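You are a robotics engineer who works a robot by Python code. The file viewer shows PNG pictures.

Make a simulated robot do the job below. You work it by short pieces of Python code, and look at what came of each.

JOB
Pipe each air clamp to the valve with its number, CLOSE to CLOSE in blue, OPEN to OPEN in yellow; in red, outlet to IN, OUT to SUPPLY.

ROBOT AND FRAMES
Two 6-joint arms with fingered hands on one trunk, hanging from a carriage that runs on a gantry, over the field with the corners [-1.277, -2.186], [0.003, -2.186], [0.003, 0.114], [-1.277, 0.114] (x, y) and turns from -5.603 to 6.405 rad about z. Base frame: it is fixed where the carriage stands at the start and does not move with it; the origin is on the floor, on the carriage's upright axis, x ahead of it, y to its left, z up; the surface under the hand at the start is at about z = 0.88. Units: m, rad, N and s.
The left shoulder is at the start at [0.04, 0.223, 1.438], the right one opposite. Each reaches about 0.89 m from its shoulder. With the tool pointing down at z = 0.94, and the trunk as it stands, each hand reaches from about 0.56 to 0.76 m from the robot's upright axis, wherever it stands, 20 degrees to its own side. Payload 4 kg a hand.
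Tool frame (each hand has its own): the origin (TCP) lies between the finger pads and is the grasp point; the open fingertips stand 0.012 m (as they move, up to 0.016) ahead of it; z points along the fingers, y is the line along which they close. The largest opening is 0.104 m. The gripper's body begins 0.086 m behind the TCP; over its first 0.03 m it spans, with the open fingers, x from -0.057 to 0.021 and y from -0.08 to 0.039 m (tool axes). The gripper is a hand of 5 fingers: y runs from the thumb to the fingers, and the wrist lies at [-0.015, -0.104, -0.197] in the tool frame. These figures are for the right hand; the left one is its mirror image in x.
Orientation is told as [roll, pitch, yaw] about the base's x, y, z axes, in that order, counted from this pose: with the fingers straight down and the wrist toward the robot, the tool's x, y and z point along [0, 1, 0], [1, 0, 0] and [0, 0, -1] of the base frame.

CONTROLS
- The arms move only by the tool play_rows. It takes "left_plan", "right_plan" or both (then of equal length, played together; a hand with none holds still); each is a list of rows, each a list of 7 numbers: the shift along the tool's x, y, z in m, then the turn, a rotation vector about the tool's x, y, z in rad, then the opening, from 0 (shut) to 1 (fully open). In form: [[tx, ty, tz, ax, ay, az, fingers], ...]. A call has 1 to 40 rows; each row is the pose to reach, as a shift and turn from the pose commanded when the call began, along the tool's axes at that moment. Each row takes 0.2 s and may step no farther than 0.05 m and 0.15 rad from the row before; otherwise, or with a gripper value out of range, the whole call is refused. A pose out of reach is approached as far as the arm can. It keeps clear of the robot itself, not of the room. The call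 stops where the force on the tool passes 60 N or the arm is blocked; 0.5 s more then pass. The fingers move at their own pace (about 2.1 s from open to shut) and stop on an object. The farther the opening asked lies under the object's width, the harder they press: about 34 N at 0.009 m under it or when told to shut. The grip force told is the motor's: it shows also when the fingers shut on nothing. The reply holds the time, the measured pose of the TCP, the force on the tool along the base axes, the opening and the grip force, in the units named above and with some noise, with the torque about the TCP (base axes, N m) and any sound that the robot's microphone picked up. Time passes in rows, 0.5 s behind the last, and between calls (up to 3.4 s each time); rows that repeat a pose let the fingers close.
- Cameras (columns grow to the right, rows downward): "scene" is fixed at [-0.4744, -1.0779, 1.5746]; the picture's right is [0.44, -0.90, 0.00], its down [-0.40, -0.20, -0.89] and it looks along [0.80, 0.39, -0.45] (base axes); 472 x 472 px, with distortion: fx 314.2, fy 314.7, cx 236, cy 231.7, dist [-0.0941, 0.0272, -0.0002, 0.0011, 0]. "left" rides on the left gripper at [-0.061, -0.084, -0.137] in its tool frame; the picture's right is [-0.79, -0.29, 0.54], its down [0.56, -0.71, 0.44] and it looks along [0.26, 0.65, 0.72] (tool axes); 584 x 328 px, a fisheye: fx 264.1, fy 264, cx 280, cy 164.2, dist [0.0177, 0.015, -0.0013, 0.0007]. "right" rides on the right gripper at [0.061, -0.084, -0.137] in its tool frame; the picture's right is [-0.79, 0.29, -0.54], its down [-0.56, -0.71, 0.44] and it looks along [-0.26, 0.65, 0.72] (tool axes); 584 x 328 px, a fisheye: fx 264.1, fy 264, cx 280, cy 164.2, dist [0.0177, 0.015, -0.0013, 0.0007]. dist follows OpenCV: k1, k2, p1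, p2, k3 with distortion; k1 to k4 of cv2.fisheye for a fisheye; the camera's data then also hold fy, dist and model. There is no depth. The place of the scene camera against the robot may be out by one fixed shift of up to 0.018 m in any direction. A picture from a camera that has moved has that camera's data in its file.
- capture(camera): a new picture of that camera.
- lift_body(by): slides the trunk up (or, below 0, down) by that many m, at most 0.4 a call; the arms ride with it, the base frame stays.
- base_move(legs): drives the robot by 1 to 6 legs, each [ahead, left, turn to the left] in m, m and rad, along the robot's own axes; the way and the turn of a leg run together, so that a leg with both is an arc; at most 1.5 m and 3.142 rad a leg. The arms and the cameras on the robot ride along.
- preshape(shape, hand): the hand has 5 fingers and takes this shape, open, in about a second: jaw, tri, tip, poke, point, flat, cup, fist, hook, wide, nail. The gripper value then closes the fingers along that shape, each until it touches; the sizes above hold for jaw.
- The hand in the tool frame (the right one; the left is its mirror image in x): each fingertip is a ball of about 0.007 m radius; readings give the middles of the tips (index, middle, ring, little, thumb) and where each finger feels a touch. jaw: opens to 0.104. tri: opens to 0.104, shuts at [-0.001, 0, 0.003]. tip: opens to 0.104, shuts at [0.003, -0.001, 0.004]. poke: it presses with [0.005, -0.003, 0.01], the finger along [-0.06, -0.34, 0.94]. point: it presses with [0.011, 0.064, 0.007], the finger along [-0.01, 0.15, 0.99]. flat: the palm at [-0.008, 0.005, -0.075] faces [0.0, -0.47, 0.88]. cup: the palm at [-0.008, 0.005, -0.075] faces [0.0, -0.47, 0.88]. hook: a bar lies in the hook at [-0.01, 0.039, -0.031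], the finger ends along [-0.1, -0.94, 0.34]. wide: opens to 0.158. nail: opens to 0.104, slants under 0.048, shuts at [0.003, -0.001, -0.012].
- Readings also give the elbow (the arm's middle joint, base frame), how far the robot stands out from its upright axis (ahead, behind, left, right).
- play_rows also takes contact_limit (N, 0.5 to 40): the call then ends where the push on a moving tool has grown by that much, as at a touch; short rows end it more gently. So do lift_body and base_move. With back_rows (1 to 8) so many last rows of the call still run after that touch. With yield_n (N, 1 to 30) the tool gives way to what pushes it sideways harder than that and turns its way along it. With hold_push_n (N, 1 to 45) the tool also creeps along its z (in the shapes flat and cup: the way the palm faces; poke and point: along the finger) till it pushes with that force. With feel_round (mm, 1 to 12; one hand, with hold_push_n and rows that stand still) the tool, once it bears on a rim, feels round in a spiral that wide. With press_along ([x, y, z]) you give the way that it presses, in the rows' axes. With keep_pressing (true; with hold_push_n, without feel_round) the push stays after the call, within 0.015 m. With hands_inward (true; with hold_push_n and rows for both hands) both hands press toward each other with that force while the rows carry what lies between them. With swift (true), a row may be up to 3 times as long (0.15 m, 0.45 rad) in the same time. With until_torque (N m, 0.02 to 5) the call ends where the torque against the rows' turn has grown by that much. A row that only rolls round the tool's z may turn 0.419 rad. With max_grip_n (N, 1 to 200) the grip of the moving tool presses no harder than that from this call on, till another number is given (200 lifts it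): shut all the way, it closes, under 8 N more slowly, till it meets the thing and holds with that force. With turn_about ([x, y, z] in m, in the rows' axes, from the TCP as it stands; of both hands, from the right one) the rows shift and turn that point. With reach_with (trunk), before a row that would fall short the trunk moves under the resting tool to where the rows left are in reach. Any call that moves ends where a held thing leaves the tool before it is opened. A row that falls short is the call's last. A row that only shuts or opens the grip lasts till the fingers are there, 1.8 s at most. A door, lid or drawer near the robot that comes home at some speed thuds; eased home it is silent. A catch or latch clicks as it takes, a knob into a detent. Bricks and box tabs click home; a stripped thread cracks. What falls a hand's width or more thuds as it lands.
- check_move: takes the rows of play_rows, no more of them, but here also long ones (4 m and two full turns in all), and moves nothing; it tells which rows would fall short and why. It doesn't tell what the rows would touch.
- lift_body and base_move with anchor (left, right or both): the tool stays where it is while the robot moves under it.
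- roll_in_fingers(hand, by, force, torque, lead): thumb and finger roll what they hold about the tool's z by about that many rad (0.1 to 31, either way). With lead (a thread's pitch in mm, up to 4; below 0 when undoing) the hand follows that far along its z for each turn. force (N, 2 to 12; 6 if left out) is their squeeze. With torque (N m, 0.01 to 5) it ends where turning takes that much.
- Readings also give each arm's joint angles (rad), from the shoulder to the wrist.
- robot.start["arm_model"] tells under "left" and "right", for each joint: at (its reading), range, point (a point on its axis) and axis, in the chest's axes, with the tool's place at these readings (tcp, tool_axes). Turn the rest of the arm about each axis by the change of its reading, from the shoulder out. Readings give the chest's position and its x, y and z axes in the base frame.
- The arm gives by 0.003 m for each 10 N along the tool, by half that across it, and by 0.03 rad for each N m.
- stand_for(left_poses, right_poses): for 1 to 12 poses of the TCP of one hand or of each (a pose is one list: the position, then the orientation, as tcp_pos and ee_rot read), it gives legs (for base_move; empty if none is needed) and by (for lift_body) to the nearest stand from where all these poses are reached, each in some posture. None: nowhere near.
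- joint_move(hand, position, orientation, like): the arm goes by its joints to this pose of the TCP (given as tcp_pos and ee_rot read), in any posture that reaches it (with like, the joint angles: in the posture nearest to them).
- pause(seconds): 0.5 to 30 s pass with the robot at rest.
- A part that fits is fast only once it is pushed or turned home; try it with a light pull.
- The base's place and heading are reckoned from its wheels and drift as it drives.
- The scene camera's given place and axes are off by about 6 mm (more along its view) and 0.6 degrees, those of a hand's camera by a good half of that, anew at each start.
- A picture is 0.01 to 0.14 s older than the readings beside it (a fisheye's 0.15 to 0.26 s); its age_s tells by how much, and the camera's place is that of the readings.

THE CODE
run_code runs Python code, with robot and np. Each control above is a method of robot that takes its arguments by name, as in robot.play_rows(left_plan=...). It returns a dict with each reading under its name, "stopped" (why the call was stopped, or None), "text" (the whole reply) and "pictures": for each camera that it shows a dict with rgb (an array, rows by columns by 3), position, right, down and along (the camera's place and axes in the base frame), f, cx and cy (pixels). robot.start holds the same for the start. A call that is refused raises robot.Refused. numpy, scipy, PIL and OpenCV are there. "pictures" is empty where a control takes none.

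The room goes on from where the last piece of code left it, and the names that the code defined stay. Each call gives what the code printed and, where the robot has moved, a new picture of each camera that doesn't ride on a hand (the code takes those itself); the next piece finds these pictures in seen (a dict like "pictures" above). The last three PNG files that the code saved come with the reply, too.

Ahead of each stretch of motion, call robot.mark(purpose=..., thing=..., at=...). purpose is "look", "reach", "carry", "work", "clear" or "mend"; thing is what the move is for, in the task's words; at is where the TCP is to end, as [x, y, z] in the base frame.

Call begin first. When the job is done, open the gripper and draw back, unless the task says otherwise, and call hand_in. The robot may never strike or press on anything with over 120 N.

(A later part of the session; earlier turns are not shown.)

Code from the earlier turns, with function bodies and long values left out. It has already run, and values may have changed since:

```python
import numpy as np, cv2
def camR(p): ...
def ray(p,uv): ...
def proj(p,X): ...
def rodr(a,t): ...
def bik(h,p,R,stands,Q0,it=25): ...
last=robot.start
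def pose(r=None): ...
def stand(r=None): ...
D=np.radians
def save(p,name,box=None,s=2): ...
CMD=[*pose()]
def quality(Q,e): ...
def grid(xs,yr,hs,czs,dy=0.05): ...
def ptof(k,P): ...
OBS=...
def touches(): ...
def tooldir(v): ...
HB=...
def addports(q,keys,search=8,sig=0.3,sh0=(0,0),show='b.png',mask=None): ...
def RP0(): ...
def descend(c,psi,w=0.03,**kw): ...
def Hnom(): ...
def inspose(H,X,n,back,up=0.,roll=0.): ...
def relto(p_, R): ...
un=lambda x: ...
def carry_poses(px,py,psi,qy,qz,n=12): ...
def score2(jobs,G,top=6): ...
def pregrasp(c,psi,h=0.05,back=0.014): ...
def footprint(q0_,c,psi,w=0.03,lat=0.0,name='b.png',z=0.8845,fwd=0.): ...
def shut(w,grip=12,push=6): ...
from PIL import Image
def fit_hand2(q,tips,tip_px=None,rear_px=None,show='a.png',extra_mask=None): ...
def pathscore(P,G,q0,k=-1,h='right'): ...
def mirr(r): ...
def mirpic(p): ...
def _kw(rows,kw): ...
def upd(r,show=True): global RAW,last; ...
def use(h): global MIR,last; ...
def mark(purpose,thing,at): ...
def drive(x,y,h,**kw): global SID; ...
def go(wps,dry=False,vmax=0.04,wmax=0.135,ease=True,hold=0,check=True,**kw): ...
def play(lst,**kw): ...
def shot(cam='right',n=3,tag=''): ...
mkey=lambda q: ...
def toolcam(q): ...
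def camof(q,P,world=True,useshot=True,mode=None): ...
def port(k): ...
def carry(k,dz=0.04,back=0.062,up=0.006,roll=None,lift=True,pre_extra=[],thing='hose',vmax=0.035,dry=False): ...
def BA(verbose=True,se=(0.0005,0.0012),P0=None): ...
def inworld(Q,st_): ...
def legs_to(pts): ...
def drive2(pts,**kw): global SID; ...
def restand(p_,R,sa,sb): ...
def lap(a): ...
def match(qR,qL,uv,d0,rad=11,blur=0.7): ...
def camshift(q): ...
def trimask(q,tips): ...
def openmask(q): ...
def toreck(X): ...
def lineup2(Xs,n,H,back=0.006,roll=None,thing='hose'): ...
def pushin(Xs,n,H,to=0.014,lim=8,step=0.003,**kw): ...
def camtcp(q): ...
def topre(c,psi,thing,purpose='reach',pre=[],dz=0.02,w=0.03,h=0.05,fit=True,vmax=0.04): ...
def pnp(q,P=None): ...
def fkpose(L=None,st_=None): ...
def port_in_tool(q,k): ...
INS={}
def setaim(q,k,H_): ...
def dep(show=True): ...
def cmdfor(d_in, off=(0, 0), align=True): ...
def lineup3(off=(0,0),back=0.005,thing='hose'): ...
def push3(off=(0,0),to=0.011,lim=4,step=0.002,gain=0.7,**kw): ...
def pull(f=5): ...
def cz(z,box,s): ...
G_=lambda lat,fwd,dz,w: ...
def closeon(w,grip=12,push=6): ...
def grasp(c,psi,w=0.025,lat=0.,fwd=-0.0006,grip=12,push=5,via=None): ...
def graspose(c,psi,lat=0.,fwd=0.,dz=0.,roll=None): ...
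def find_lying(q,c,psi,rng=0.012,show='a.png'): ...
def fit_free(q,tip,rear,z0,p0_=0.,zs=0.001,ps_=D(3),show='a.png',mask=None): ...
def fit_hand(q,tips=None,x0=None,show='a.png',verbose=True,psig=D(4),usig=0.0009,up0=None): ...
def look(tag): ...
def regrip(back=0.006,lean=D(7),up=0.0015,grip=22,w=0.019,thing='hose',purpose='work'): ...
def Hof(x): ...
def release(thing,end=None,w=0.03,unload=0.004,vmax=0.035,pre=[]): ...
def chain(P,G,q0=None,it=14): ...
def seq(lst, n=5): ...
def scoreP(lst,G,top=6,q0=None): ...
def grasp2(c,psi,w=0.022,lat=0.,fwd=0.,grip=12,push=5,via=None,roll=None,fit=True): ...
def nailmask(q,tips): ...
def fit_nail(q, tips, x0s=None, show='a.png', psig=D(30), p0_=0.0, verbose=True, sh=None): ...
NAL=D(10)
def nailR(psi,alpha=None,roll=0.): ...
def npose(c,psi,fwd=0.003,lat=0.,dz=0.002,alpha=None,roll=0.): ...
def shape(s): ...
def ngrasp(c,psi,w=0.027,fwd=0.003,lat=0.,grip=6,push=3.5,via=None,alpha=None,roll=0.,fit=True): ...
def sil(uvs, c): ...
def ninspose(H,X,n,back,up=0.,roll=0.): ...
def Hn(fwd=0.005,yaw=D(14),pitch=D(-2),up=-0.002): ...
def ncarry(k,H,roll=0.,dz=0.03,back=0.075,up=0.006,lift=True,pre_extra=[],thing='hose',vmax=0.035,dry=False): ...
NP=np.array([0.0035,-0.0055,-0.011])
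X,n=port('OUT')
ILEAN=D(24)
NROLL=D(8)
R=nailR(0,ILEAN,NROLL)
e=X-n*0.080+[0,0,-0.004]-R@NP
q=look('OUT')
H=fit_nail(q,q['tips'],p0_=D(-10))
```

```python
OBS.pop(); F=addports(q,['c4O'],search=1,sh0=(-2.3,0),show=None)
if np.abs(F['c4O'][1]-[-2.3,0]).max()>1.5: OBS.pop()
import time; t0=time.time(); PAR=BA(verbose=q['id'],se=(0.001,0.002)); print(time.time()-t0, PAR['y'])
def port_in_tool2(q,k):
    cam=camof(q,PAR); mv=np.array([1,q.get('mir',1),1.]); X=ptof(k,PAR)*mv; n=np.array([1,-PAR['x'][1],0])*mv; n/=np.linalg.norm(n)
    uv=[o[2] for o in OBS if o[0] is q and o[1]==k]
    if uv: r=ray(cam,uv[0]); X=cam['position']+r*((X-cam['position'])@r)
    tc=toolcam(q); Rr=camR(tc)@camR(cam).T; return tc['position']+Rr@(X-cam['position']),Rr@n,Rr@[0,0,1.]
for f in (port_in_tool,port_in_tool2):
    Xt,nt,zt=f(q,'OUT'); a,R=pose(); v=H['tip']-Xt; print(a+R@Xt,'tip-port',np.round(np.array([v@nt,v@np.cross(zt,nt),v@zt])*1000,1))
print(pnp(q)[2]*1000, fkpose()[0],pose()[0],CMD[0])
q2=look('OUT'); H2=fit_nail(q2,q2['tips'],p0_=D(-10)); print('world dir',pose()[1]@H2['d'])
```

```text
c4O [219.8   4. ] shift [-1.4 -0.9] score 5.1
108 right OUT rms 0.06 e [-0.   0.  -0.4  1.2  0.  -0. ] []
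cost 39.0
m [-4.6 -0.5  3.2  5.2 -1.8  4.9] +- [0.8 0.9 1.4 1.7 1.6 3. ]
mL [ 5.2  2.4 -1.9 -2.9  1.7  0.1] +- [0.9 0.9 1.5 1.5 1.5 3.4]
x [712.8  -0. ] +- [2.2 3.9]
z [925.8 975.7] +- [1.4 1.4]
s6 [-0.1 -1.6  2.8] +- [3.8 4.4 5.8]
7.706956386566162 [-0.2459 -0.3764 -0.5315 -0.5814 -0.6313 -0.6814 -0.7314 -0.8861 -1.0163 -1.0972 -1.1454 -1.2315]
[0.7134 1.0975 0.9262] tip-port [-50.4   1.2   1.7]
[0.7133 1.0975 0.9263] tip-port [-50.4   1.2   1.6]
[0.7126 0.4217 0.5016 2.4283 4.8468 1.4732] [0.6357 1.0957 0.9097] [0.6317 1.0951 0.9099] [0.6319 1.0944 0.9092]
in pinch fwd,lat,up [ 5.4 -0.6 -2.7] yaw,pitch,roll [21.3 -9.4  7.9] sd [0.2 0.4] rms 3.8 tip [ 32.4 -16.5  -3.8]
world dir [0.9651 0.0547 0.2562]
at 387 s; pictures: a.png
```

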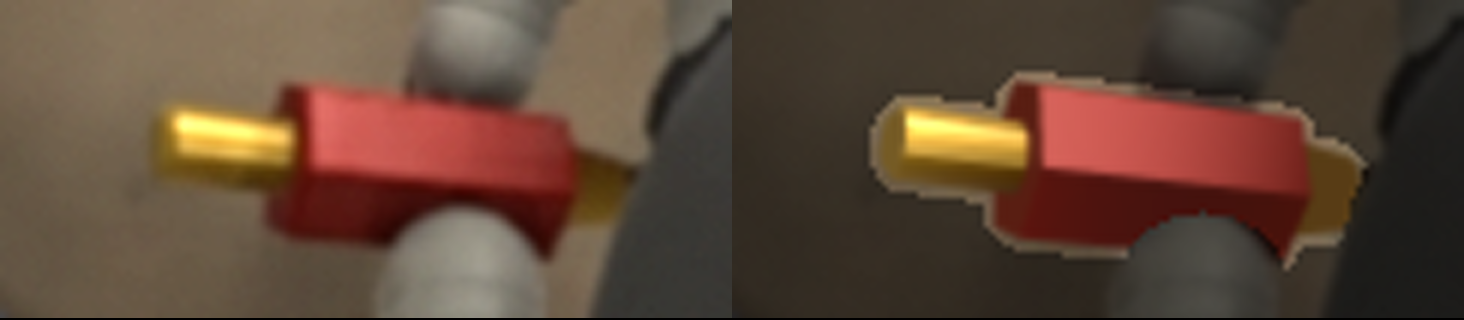

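```python
port_in_tool=port_in_tool2
def nyaw(H,R):
    d=R@H['d']; return np.arctan2(d@INS['l'],d@INS['n']),np.arcsin(d@INS['z'])
def ncmd(d_in,off=(0,0),yaw=True):
    a,R=fkpose(st_=INS['st']); Hh=INS['H']; y,p_=nyaw(Hh,R); Rd=rodr(INS['z'],-y)@R if yaw else R
    pd=INS['X']+d_in*INS['n']+off[0]*INS['l']+off[1]*INS['z']-Rd@Hh['tip']; return CMD[0]+CMD[1]@(R.T@(pd-a)),CMD[1]@(R.T@Rd)
def refit(tag='near'):
    q=look(tag); save(q,'r2.png'); x0=INS['H']['x']; H=fit_nail(q,q['tips'],x0s=[x0,x0+[0,0,0,0,0.08,0],x0-[0,0,0,0,0.08,0],x0+[0,0,0,0,0.2,0],x0-[0,0,0,0,0.2,0]],p0_=x0[4]); INS['H']=H
    print('   world yaw,pitch',np.round(np.degrees(nyaw(H,pose()[1])),1)); dep(); return q,H
def nline(off=(0,0),back=0.008,thing='hose'):
    pc,Rc=ncmd(-back,off); nn=INS['n']; mark('work',thing,pc+nn*(back+0.012))
    go([(pc-nn*0.012,Rc,0.0),(pc,Rc,0.0)],vmax=0.022,hold=1,check=False); return refit()
setaim(q,'OUT',H2); q,H=nline(thing='red hose plug into OUT')
```

```text
tip - port (in, left, up) mm [-50.5   2.1   2.2]
L t 388.8 stop None | tcp [0.673  1.0954 0.9076] rpy [0.364, 0.25, -1.889] F [0.4, 0.2, -0.7] T [-0.0, 0.01, -0.0] w 0.0062 g 4.7
in pinch fwd,lat,up [ 5.5 -1.1 -1.9] yaw,pitch,roll [ 22.5 -10.1   8.2] sd [0.2 0.5] rms 4.1 tip [ 32.5 -17.5  -4.2]
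   world yaw,pitch [ 1.5 14.3]
   tip - port (in, left, up) mm [-7.4  1.3  1.1]
at 389 s; pictures: scene, r2.png, a.png
```

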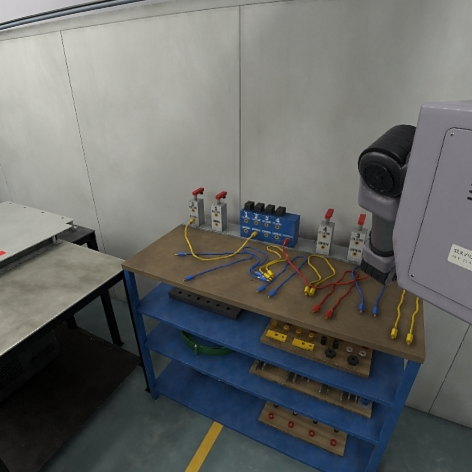

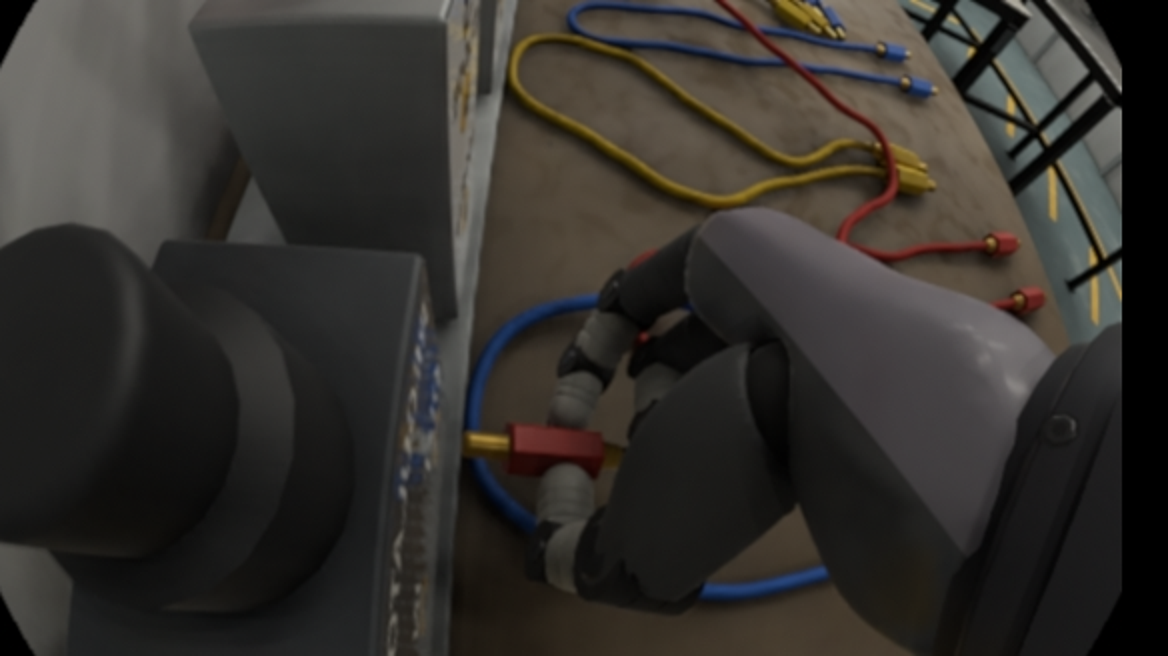

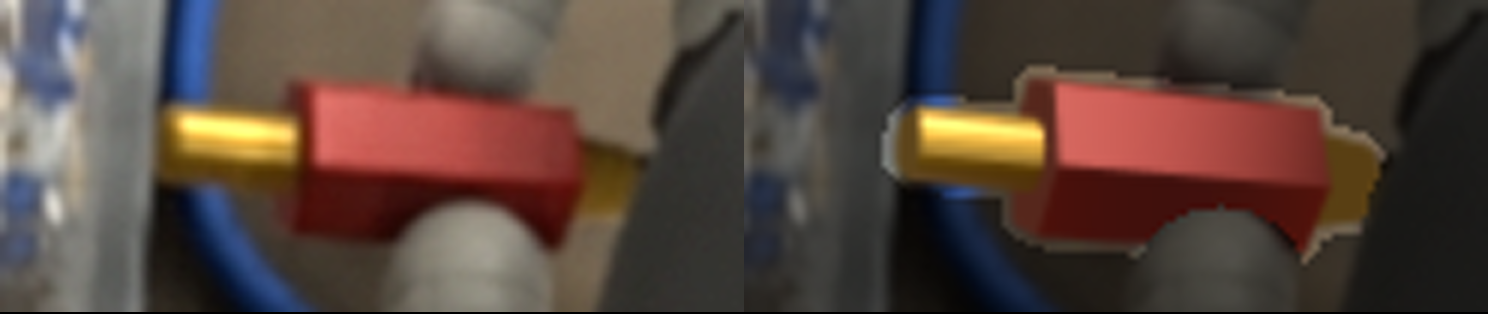

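```python
def nenter(off=(0,-0.0003),to=0.007,lim=3,step=0.002,gain=1.0):
    o=dep(False)/1000; nn=INS['n']; p1=CMD[0]+gain*((off[0]-o[1])*INS['l']+(off[1]-o[2])*INS['z']); N=int(np.ceil((to-o[0])/step)); R=CMD[1].copy()
    play([(p1+nn*(to-o[0])*i/N,R,0.0) for i in range(1,N+1)],contact_limit=lim); return dep()
nenter(); touches(); q=look('entered'); save(q,'r2.png',(170,160,350,280),6)
```

```text
L t 393.4 stop stopped in row 8 (left hand): the force on the tool changed by as much as was asked; the commanded pose now lies on the row's line, as far along as the tool got | tcp [0.6857 1.0935 0.9051] rpy [0.364, 0.25, -1.889] F [-1.6, -1.0, 0.5] T [-0.0, -0.02, 0.03] w 0.0066 g 6.3
    stopped in row 8 (left hand) : the force on the tool changed by as much as was asked; the commanded pose now lies on the row's line, as far along as the tool got
   tip - port (in, left, up) mm [ 3.   0.7 -0.5]
tips tool [ 0.0059  0.0059 -0.0111 -0.0006 -0.0185 -0.0127] world [0.6844 1.0847 0.9157 0.6856 1.1094 0.921 ]
  touch 0 [0.0049, 0.0015, -0.0122] rel [-0.001  -0.0044 -0.0011] world [0.6845 1.089  0.9175]
  touch 4 [0.002, -0.0131, -0.0125] rel [0.0026 0.0054 0.0002] world [0.6863 1.1035 0.9203]
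at 393 s; pictures: scene, r2.png
```

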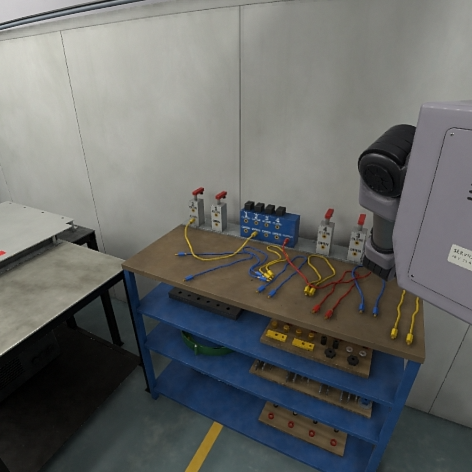

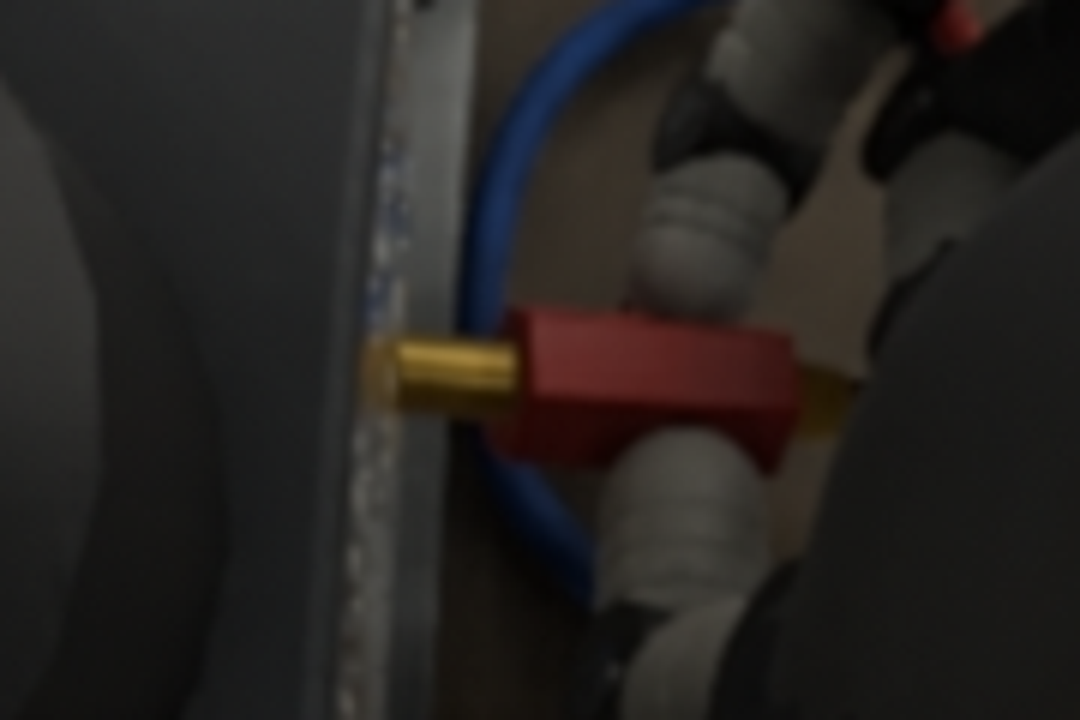

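```python
_nm0=nailmask; CUT=[None]
def nailmask(q,tips):
    m=_nm0(q,tips)
    if CUT[0] is not None: m[:,:int(CUT[0])]=0
    return m
CUT[0]=238; q,H=refit('entered'); CUT[0]=None
tc=toolcam(q); a,R=fkpose(st_=INS['st']); Xt=R.T@(INS['X']-a); nt=R.T@INS['n']; lt=R.T@INS['l']; zt=R.T@INS['z']
im=cz(q,(200,180,320,260),9).copy()
for ang in np.linspace(0,2*np.pi,40):
    for rr,col in ((0.004,(0,255,0)),(0.009,(255,255,255))):
        u=proj(tc,Xt+rr*(np.cos(ang)*lt+np.sin(ang)*zt)); cv2.circle(im,(int((u[0]-199.5)*9),int((u[1]-179.5)*9)),1,col,-1)
u=proj(tc,H['tip']); cv2.circle(im,(int((u[0]-199.5)*9),int((u[1]-179.5)*9)),4,(255,0,255),-1); Image.fromarray(np.clip(im*1.6,0,255).astype(np.uint8)).save('b.png')
```

```text
in pinch fwd,lat,up [ 5.4 -1.1 -0.7] yaw,pitch,roll [23.5 -8.7  6.7] sd [0.2 0.4] rms 4.2 tip [ 32.5 -18.1  -6.3]
   world yaw,pitch [ 2.4 15.8]
   tip - port (in, left, up) mm [2.4 0.9 1.5]
at 393 s; pictures: r2.png, a.png, b.png
```

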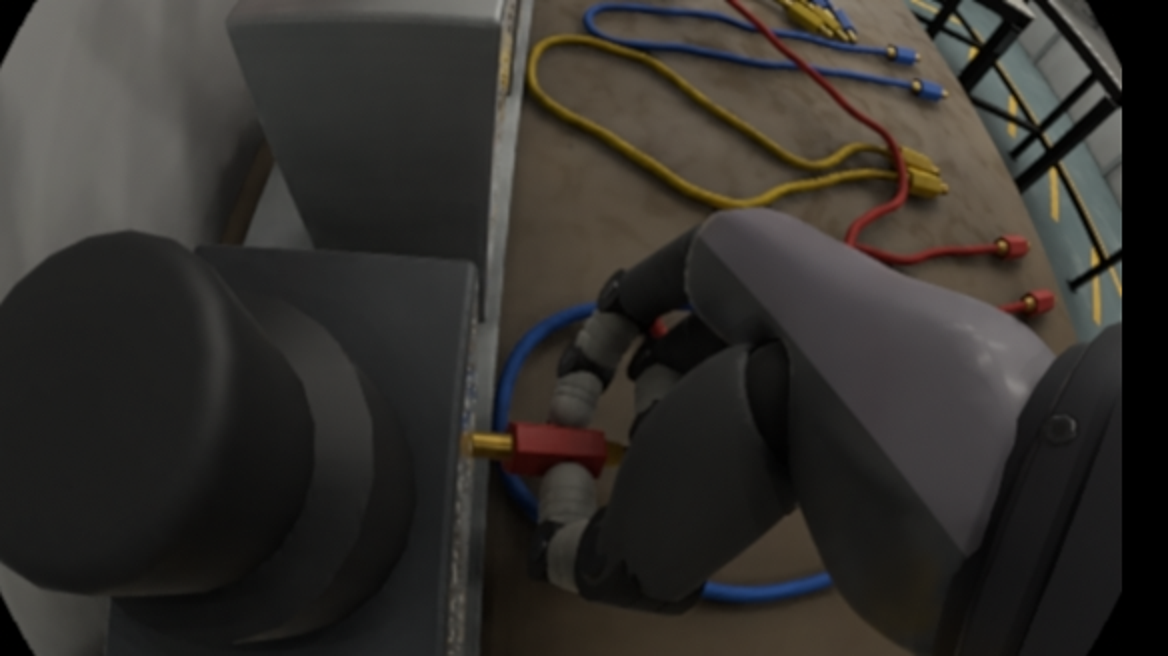

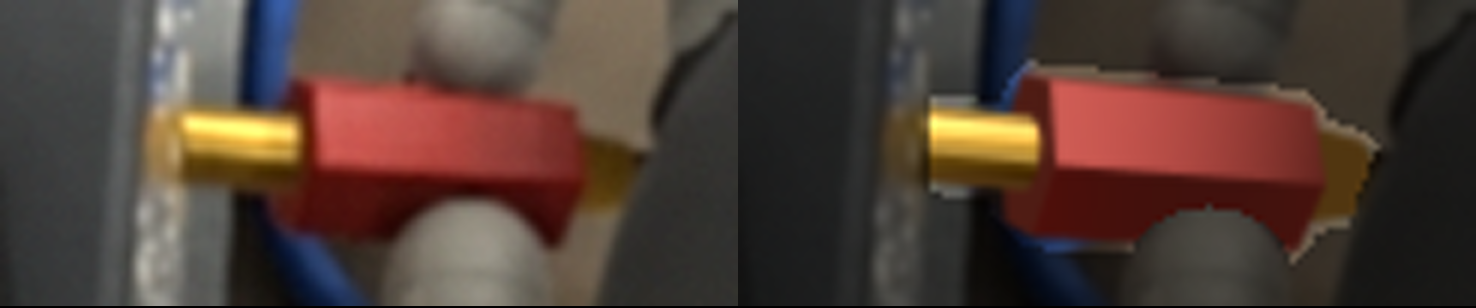

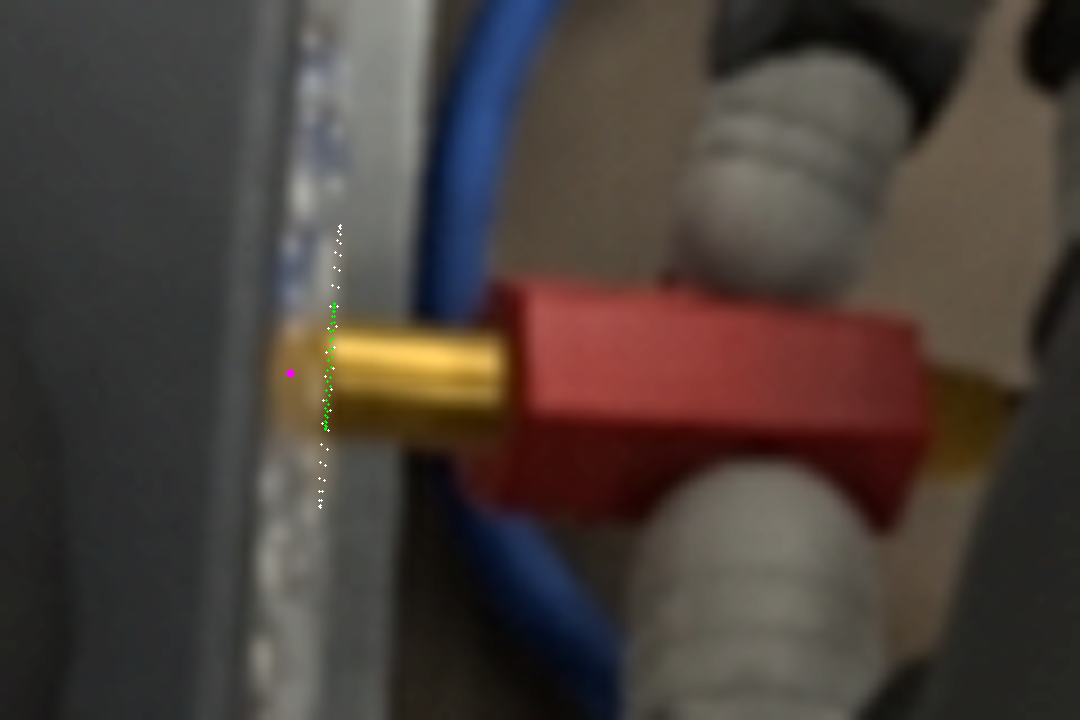

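```python
a,R=CMD[0].copy(),CMD[1].copy(); nn=INS['n']; rise=0.032*np.sin(D(15))
play([(a+[0,0,rise*i/6]+nn*0.0015*i/6,R,0.0) for i in range(1,7)]+[(a+[0,0,rise]+nn*0.0015,R,0.0)]*3,hold_push_n=4,press_along=tooldir(nn)); touches()
CUT[0]=246; INS['H']['x'][4]-=D(14); q,H=refit('level'); CUT[0]=None; save(q,'r2.png',(170,160,350,280),6)
```

```text
L t 395.4 stop None | tcp [0.6863 1.0934 0.9128] rpy [0.362, 0.251, -1.89] F [-4.1, -0.2, -2.7] T [-0.01, 0.0, 0.04] w 0.0049 g 9.0
    right_mean force : [-3.4, -0.78, -2.53]
tips tool [ 0.0059  0.0059 -0.0111 -0.0013 -0.0169 -0.0126] world [0.685  1.0845 0.9234 0.6852 1.1081 0.928 ]
  touch 0 [0.0049, 0.0026, -0.0115] rel [-0.001  -0.0033 -0.0004] world [0.685  1.0879 0.9243]
  touch 4 [0.0018, -0.0129, -0.0091] rel [0.0031 0.004  0.0035] world [0.688  1.1036 0.9249]
in pinch fwd,lat,up [ 4.9 -1.5 -2.6] yaw,pitch,roll [ 22.8 -23.9   6.1] sd [0.3 0.7] rms 3.1 tip [ 29.  -15.1   3.6]
   world yaw,pitch [3.1 0.5]
   tip - port (in, left, up) mm [ 3.9 -0.9 -2.5]
at 395 s; pictures: scene, a.png, r2.png
```

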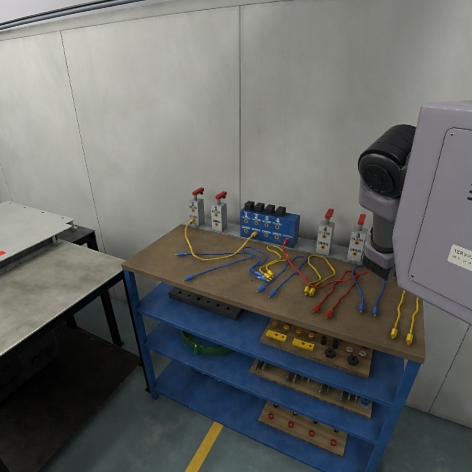

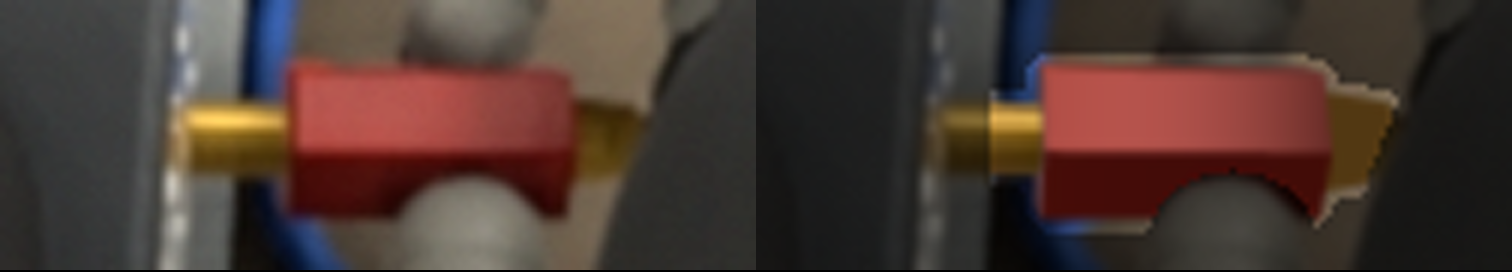

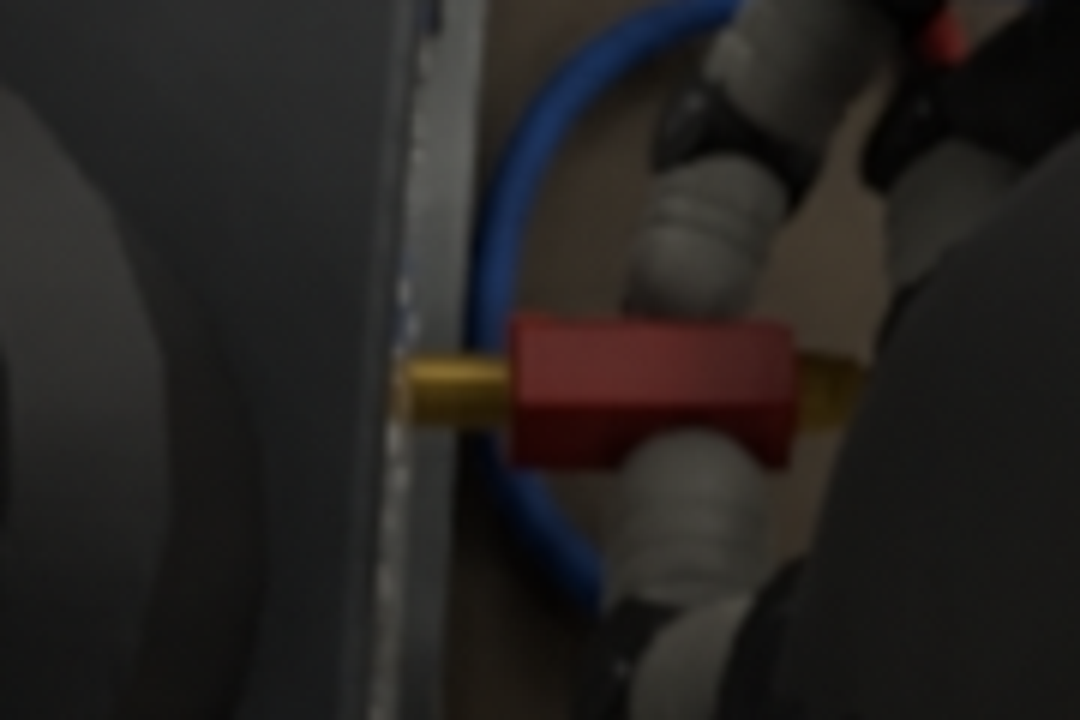

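```python
def about(a,R,pt,Rn):
    return a+R@pt-Rn@pt,Rn
a,R=CMD[0].copy(),CMD[1].copy(); L=[]
for i in range(1,5):
    Rn=rodr(INS['z'],D(-2)*i/4)@rodr(INS['l'],D(8)*i/4)@R; p_,_=about(a,R,NP,Rn); L.append((p_+INS['l']*0.0008*i/4,Rn,0.0))
play(L+[L[-1]]*4,hold_push_n=5,press_along=tooldir(nn)); touches()
CUT[0]=246; INS['H']['x'][4]+=D(7); q,H=refit('level'); CUT[0]=None; save(q,'r2.png',(170,160,350,280),6)
```

```text
L t 397.1 stop None | tcp [0.6847 1.0954 0.9125] rpy [0.232, 0.202, -1.953] F [-3.7, 0.2, 0.0] T [-0.01, -0.04, -0.0] w 0.0054 g 8.3
    right_mean force : [-4.38, -0.56, -0.63]
tips tool [ 0.0059  0.0059 -0.0111 -0.0014 -0.0169 -0.0129] world [0.6846 1.0866 0.9232 0.6859 1.1101 0.9279]
  touch 0 [0.0048, 0.0023, -0.0111] rel [-0.0011 -0.0036  0.    ] world [0.6849 1.0903 0.9237]
  touch 4 [0.0024, -0.0117, -0.0107] rel [0.0038 0.0052 0.0022] world [0.688  1.104  0.9256]
in pinch fwd,lat,up [ 4.7 -0.8 -0.5] yaw,pitch,roll [28.5 -0.   8.6] sd [0.3 0.5] rms 3.2 tip [ 30.6 -20.  -11.4]
   world yaw,pitch [ 4.7 16.9]
   tip - port (in, left, up) mm [3.6 1.3 9.4]
at 397 s; pictures: scene, a.png, r2.png
```

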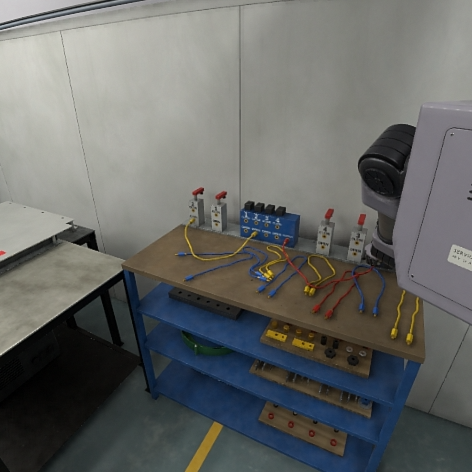

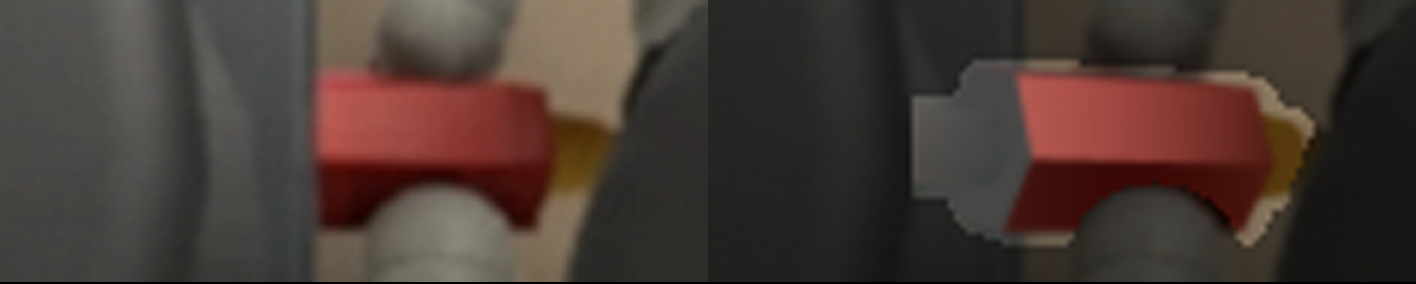

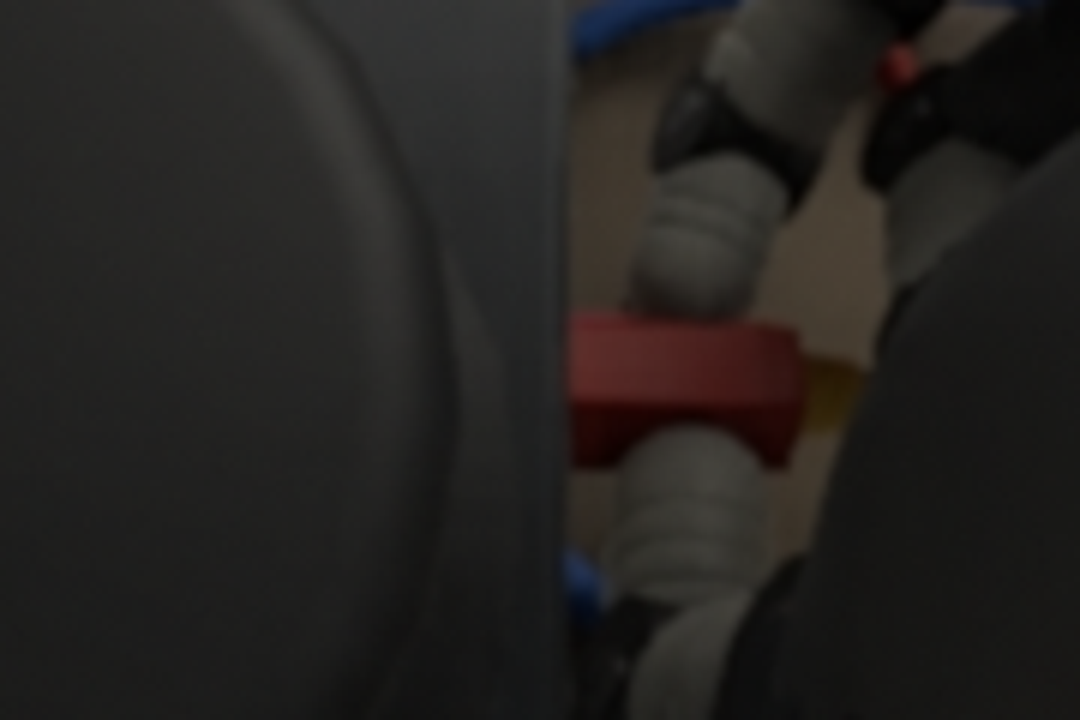

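```python
def pinchpos():
    a,R=pose(); t=np.array(last['right_fingertips']); m=(t[0]+t[4])/2; f,Rf=fkpose(st_=INS['st']); o=[]
    for v in (a+R@m-INS['X'],f+Rf@m-INS['X']): o.append(np.round(np.array([v@INS['n'],v@INS['l'],v@INS['z']])*1000,1))
    print('   pinch - port: by TCP',o[0],'by joints',o[1],'tips x',np.round(t[[0,4],0]*1000,1)); return o
pinchpos(); a,R=CMD[0].copy(),CMD[1].copy()
play([(a+[0,0,0.0003],R,0.0)]*7,hold_push_n=10,max_grip_n=16,press_along=tooldir(nn)); touches(); pinchpos(); q=look('p'); save(q,'r2.png',(170,160,350,280),6)
```

```text
pinch - port: by TCP [-32.1   0.6  -0.6] by joints [-27.   -0.4   0.7] tips x [ 5.9 -1.4]
L t 398.9 stop None | tcp [0.6893 1.0935 0.9124] rpy [0.229, 0.198, -1.955] F [-8.3, 0.8, -0.4] T [-0.01, -0.12, 0.04] w 0.0052 g 15.9
    right_mean force : [-6.43, -0.33, -1.0]
tips tool [ 0.0059  0.0059 -0.0111 -0.0015 -0.016  -0.0124] world [0.6892 1.0847 0.9232 0.6904 1.1075 0.9271]
  touch 0 [0.0053, 0.0023, -0.011] rel [-0.0006 -0.0036  0.0001] world [0.69   1.0882 0.9236]
  touch 4 [0.001, -0.0124, -0.0118] rel [0.0025 0.0036 0.0006] world [0.6914 1.1033 0.9263]
   pinch - port: by TCP [-27.6  -1.7  -1. ] by joints [-21.3  -0.7   0.7] tips x [ 5.9 -1.5]
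at 399 s; pictures: scene, r2.png
```

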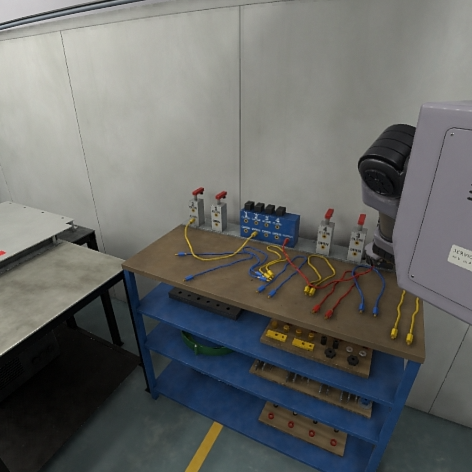

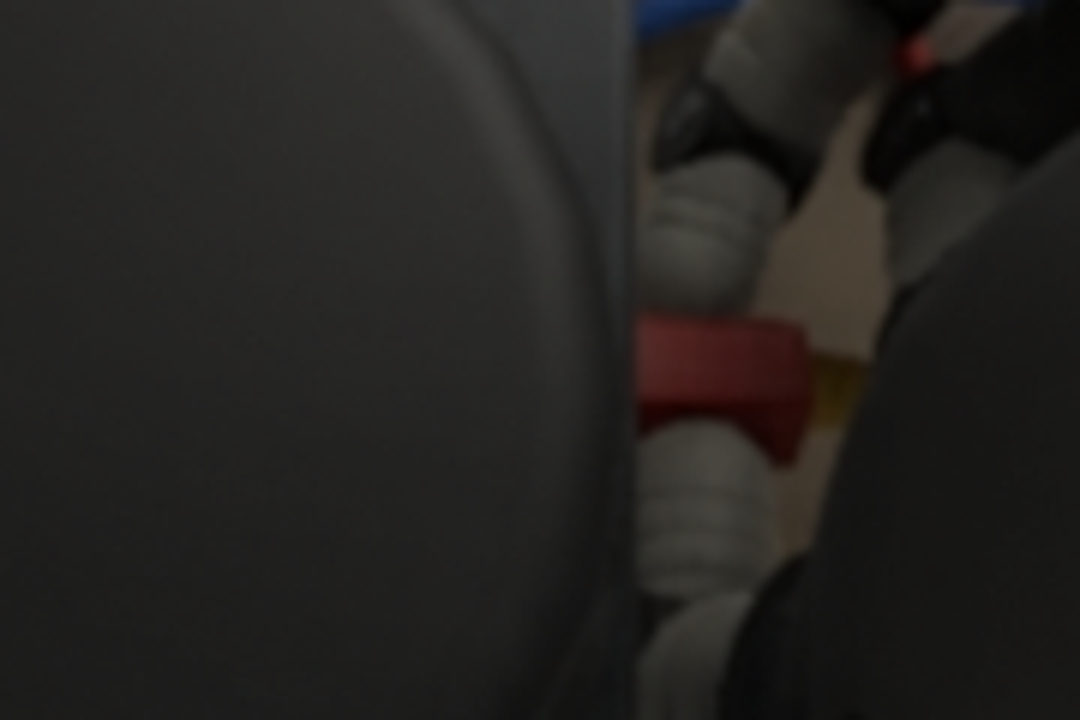

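```python
a,R=CMD[0].copy(),CMD[1].copy()
play([(a+[0,0,0.0005],R,0.0)]*8,hold_push_n=16,max_grip_n=20,press_along=tooldir(nn)); touches(); pinchpos(); q=look('p'); save(q,'r2.png',(170,160,350,280),6)
```

```text
L t 400.6 stop None | tcp [0.6924 1.0945 0.9108] rpy [0.229, 0.197, -1.955] F [-16.0, -0.7, 2.3] T [-0.05, -0.23, -0.0] w 0.0046 g 19.9
    right_mean force : [-13.53, -0.02, 0.56]
tips tool [ 0.0059  0.0059 -0.0111 -0.0015 -0.016  -0.0124] world [0.6923 1.0857 0.9216 0.6935 1.1085 0.9254]
  touch 0 [0.0044, 0.0029, -0.012] rel [-0.0015 -0.003  -0.0009] world [0.6919 1.089  0.9227]
  touch 4 [0.0008, -0.0113, -0.0126] rel [ 0.0023  0.0047 -0.0002] world [0.6937 1.1033 0.9252]
   pinch - port: by TCP [-24.5  -0.7  -2.6] by joints [-18.1  -0.7   0.1] tips x [ 5.9 -1.5]
at 401 s; pictures: scene, r2.png
```

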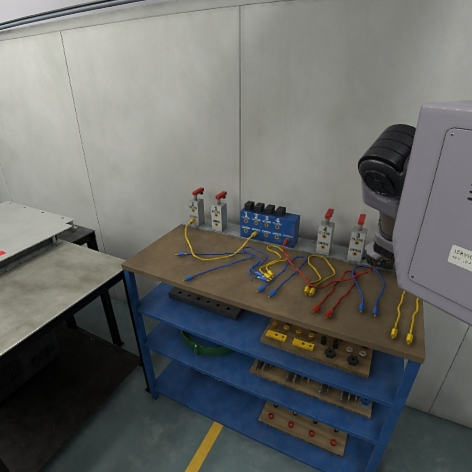

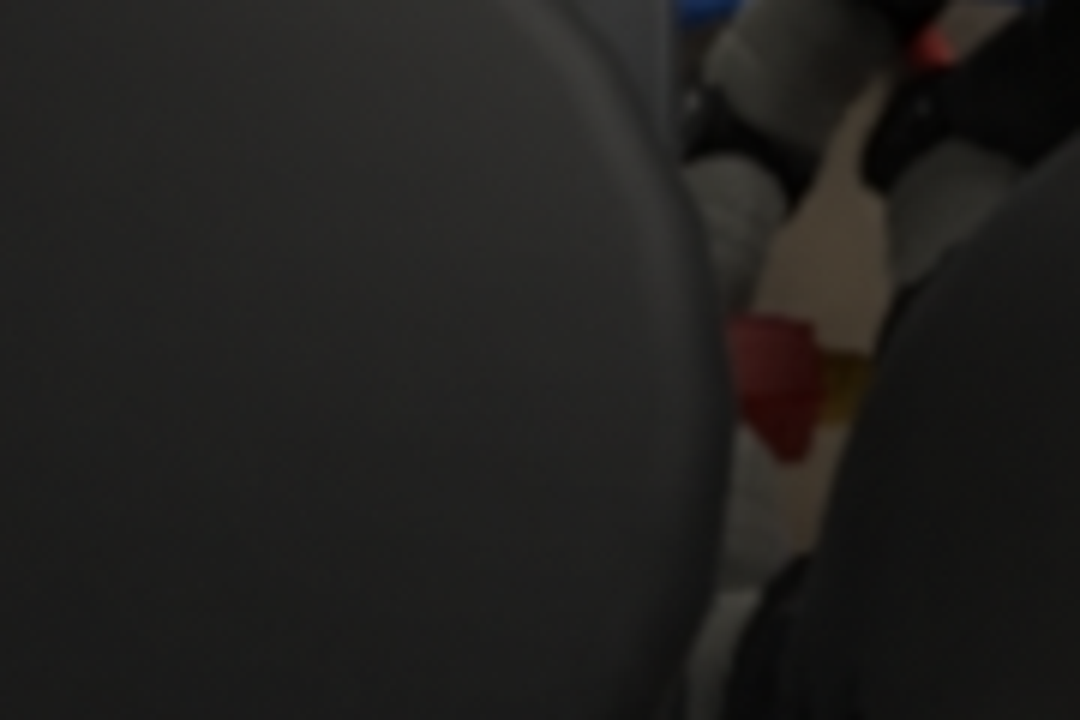

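```python
a,R=CMD[0].copy(),CMD[1].copy()
play([(a+[0,0,0.001],R,0.0)]+[(a+[0,0,0.0017],R,0.0)]*6,hold_push_n=21,max_grip_n=26,press_along=tooldir(nn)); touches(); pinchpos(); q=look('p'); save(q,'r2.png',(170,160,350,280),6)
```

```text
L t 402.3 stop None | tcp [0.6988 1.0936 0.9132] rpy [0.224, 0.197, -1.959] F [-16.0, -0.0, 0.8] T [0.04, -0.22, -0.11] w 0.0041 g 25.9
    right_mean force : [-16.35, 0.16, 0.14]
    heard : snap
tips tool [ 0.0059  0.0059 -0.0111 -0.0041 -0.0142 -0.0139] world [0.6988 1.0848 0.9239 0.6966 1.1069 0.9284]
  touch 0 [0.0053, 0.0033, -0.0103] rel [-0.0006 -0.0026  0.0008] world [0.6994 1.0875 0.9236]
  touch 4 [-0.0029, -0.0106, -0.0125] rel [0.0012 0.0036 0.0014] world [0.6967 1.1033 0.9266]
   pinch - port: by TCP [-19.7  -1.9   0. ] by joints [-12.5  -0.    1.6] tips x [ 5.9 -4.1]
at 402 s; pictures: scene, r2.png
```

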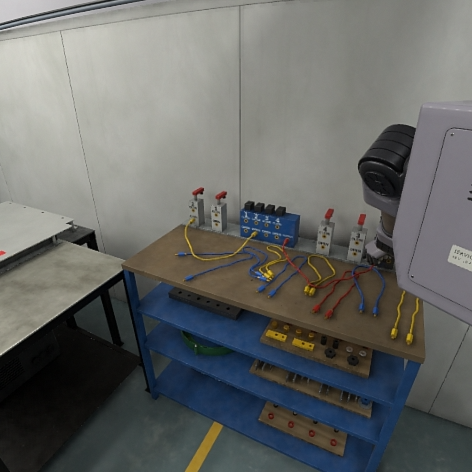

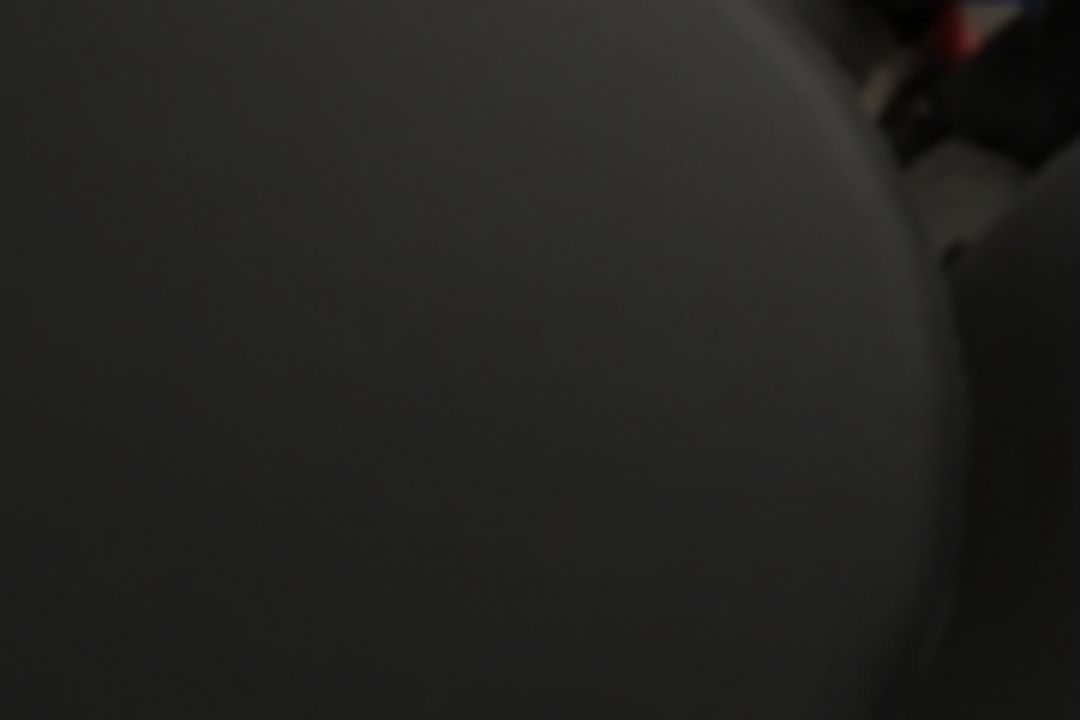

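```python
def npull(dz=-0.002,back=0.007):
    a,R=CMD[0].copy(),CMD[1].copy(); nn=INS['n']
    play([(a-nn*back*0.6+[0,0,dz*0.6],R,0.0)]+[(a-nn*back+[0,0,dz],R,0.0)]*4,hold_push_n=4,press_along=tooldir(-nn)); return pinchpos()
npull()
G=grid([-0.012,-0.05],(1.15,1.55),(0.4,0.5,0.6),(1.438,),0.025)
def seqN(lst):
    P=[];I=[]
    for k,b in enumerate(lst):
        b=np.array(b,float)
        if k==0: L=[b]
        else:
            a=np.array(lst[k-1],float); m=max(1,int(np.ceil(max(abs(b[3]-a[3])/20,np.linalg.norm(b[:3]-a[:3])/0.06)))); L=[a+(b-a)*i/m for i in range(1,m+1)]
        for v in L:
            R=nailR(D(v[3]),D(v[4]),D(v[5])); P.append((v[:3]-R@NP,R))
        I.append(len(P)-1)
    return P,I
def jobposes(px,py,psi,qy,qz):
    Wt=np.array([-0.015,-0.104,-0.197])-NP; Ra=nailR(D(psi),NAL,0); Rb=nailR(0,ILEAN,NROLL); out=[(px,py,0.887,psi,10,0),(px,py,0.94,psi,10,0)]
    wa=np.array([px,py,0.94])+Ra@Wt; wb=np.array([0.635,qy,qz])+Rb@Wt
    for u in np.linspace(0,1,11)[1:]:
        ln=np.degrees(NAL+(ILEAN-NAL)*u); ro=np.degrees(NROLL*u); R=nailR(D(psi*(1-u)),D(ln),D(ro)); p_=wa+(wb-wa)*u-R@Wt; p_[2]+=0.03*np.sin(np.pi*u); p_[0]=min(p_[0],0.635); out.append((*p_,psi*(1-u),ln,ro))
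    out.append((0.697,qy,qz,0,15,np.degrees(NROLL))); return [(np.array(v[:3])-nailR(D(v[3]),D(v[4]),D(v[5]))@NP,nailR(D(v[3]),D(v[4]),D(v[5]))) for v in out]
def scoreN(jobs,G,top=6):
    M=[]
    for j in jobs:
        P=jobposes(*j); k=len(P)//2
        Qm,e=bik('right',*P[k],G,[0.2,0.5,1.3,0.3,-1.2,0.5],40); m={k:quality(Qm,e)}
        for rng_ in (range(k-1,-1,-1),range(k+1,len(P))):
            Q=Qm
            for i in rng_: Q,e=bik('right',*P[i],G,Q,12); m[i]=quality(Q,e)
        m=np.array([m[i] for i in range(len(P))]); M+=[m[:2].min(0),m[2:-1].min(0),m[-1]]
    M=np.array(M); m=M.min(0)
    for i in np.argsort(-m)[:top]: print(G[i],np.round(m[i],2),np.round(M[:,i],2))
    return m
ILEAN=D(20)
m=scoreN([(0.355,1.0,180,1.1454,0.9258),(0.38,0.97,170,1.2315,0.9258)],G,8); m=scoreN([(0.355,1.0,180,1.1454,0.9258),(0.38,0.97,170,1.2315,0.9258)],stand()[None])
```

```text
L t 403.6 stop None | tcp [0.6954 1.0936 0.9155] rpy [0.233, 0.202, -1.953] F [7.1, -0.0, -3.7] T [0.01, 0.16, -0.04] w 0.0017 g 26.1
    right_mean force : [9.35, -0.28, -5.6]
   pinch - port: by TCP [-22.8  -1.9   1.9] by joints [-20.1  -0.2   0.7] tips x [ 5.9 -3.5]
[-0.012  1.325  0.4    1.438] -0.06 [-0.06  0.07  0.18 -0.06  0.   -0.02]
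[-0.012  1.55   0.4    1.438] -0.12 [ 0.13 -0.01  0.13 -0.12 -0.02  0.22]
[-0.012  1.3    0.4    1.438] -0.12 [-0.02  0.22  0.15 -0.06  0.15 -0.12]
[-0.05   1.45   0.4    1.438] -0.14 [ 0.08  0.06 -0.14  0.14  0.1  -0.14]
[-0.012  1.175  0.6    1.438] -0.15 [ 0.16  0.33  0.19 -0.05  0.22 -0.15]
[-0.05   1.425  0.4    1.438] -0.15 [ 0.06  0.05 -0.13  0.11  0.08 -0.15]
[-0.012  1.275  0.4    1.438] -0.15 [ 0.12  0.32  0.11 -0.03  0.27 -0.15]
[-0.05   1.475  0.4    1.438] -0.15 [ 0.11  0.08 -0.15  0.15  0.11 -0.14]
[-0.0045  1.2629  0.499   1.4394] -1.31 [-1.31  0.04  0.25 -0.68 -0.05  0.08]
at 404 s; pictures: scene
```

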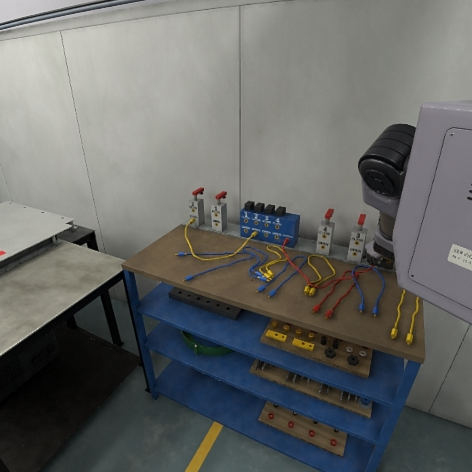

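```python
G=grid([-0.005,-0.04],(1.1,1.6),(0.2,0.3,0.4,0.5,0.6,0.7),(1.30,1.37,1.438,1.5),0.05)
t0=time.time(); m=scoreN([(0.355,1.0,180,1.1454,0.9258)],G,8); print(); m=scoreN([(0.38,0.97,170,1.2315,0.9258)],G,8); print(time.time()-t0)
```

```text
[-0.005  1.15   0.6    1.438] 0.17 [0.29 0.32 0.17]
[-0.005  1.1    0.7    1.438] 0.16 [0.25 0.29 0.16]
[-0.005  1.2    0.7    1.5  ] 0.15 [0.15 0.27 0.17]
[-0.005  1.2    0.5    1.438] 0.15 [0.25 0.36 0.15]
[-0.005  1.25   0.6    1.5  ] 0.11 [0.11 0.23 0.14]
[-0.005  1.5    0.3    1.438] 0.11 [0.13 0.11 0.11]
[-0.005  1.3    0.2    1.37 ] 0.11 [0.14 0.24 0.11]
[-0.005  1.25   0.4    1.438] 0.11 [0.23 0.36 0.11]

[-0.005  1.5    0.3    1.438] 0.14 [0.17 0.15 0.14]
[-0.005  1.45   0.3    1.438] 0.11 [0.13 0.11 0.12]
[-0.005  1.55   0.2    1.37 ] 0.09 [0.11 0.09 0.21]
[-0.005  1.4    0.3    1.438] 0.05 [0.1  0.13 0.05]
[-0.005  1.45   0.5    1.5  ] 0.03 [0.21 0.03 0.13]
[-0.005  1.4    0.5    1.5  ] 0.01 [0.22 0.01 0.09]
[-0.005  1.5    0.2    1.37 ] -0.01 [ 0.02 -0.01  0.21]
[-0.04  1.55  0.3   1.37] -0.01 [ 0.07 -0.01  0.13]
2.7329981327056885
at 404 s; pictures: none, as the robot has not moved
```

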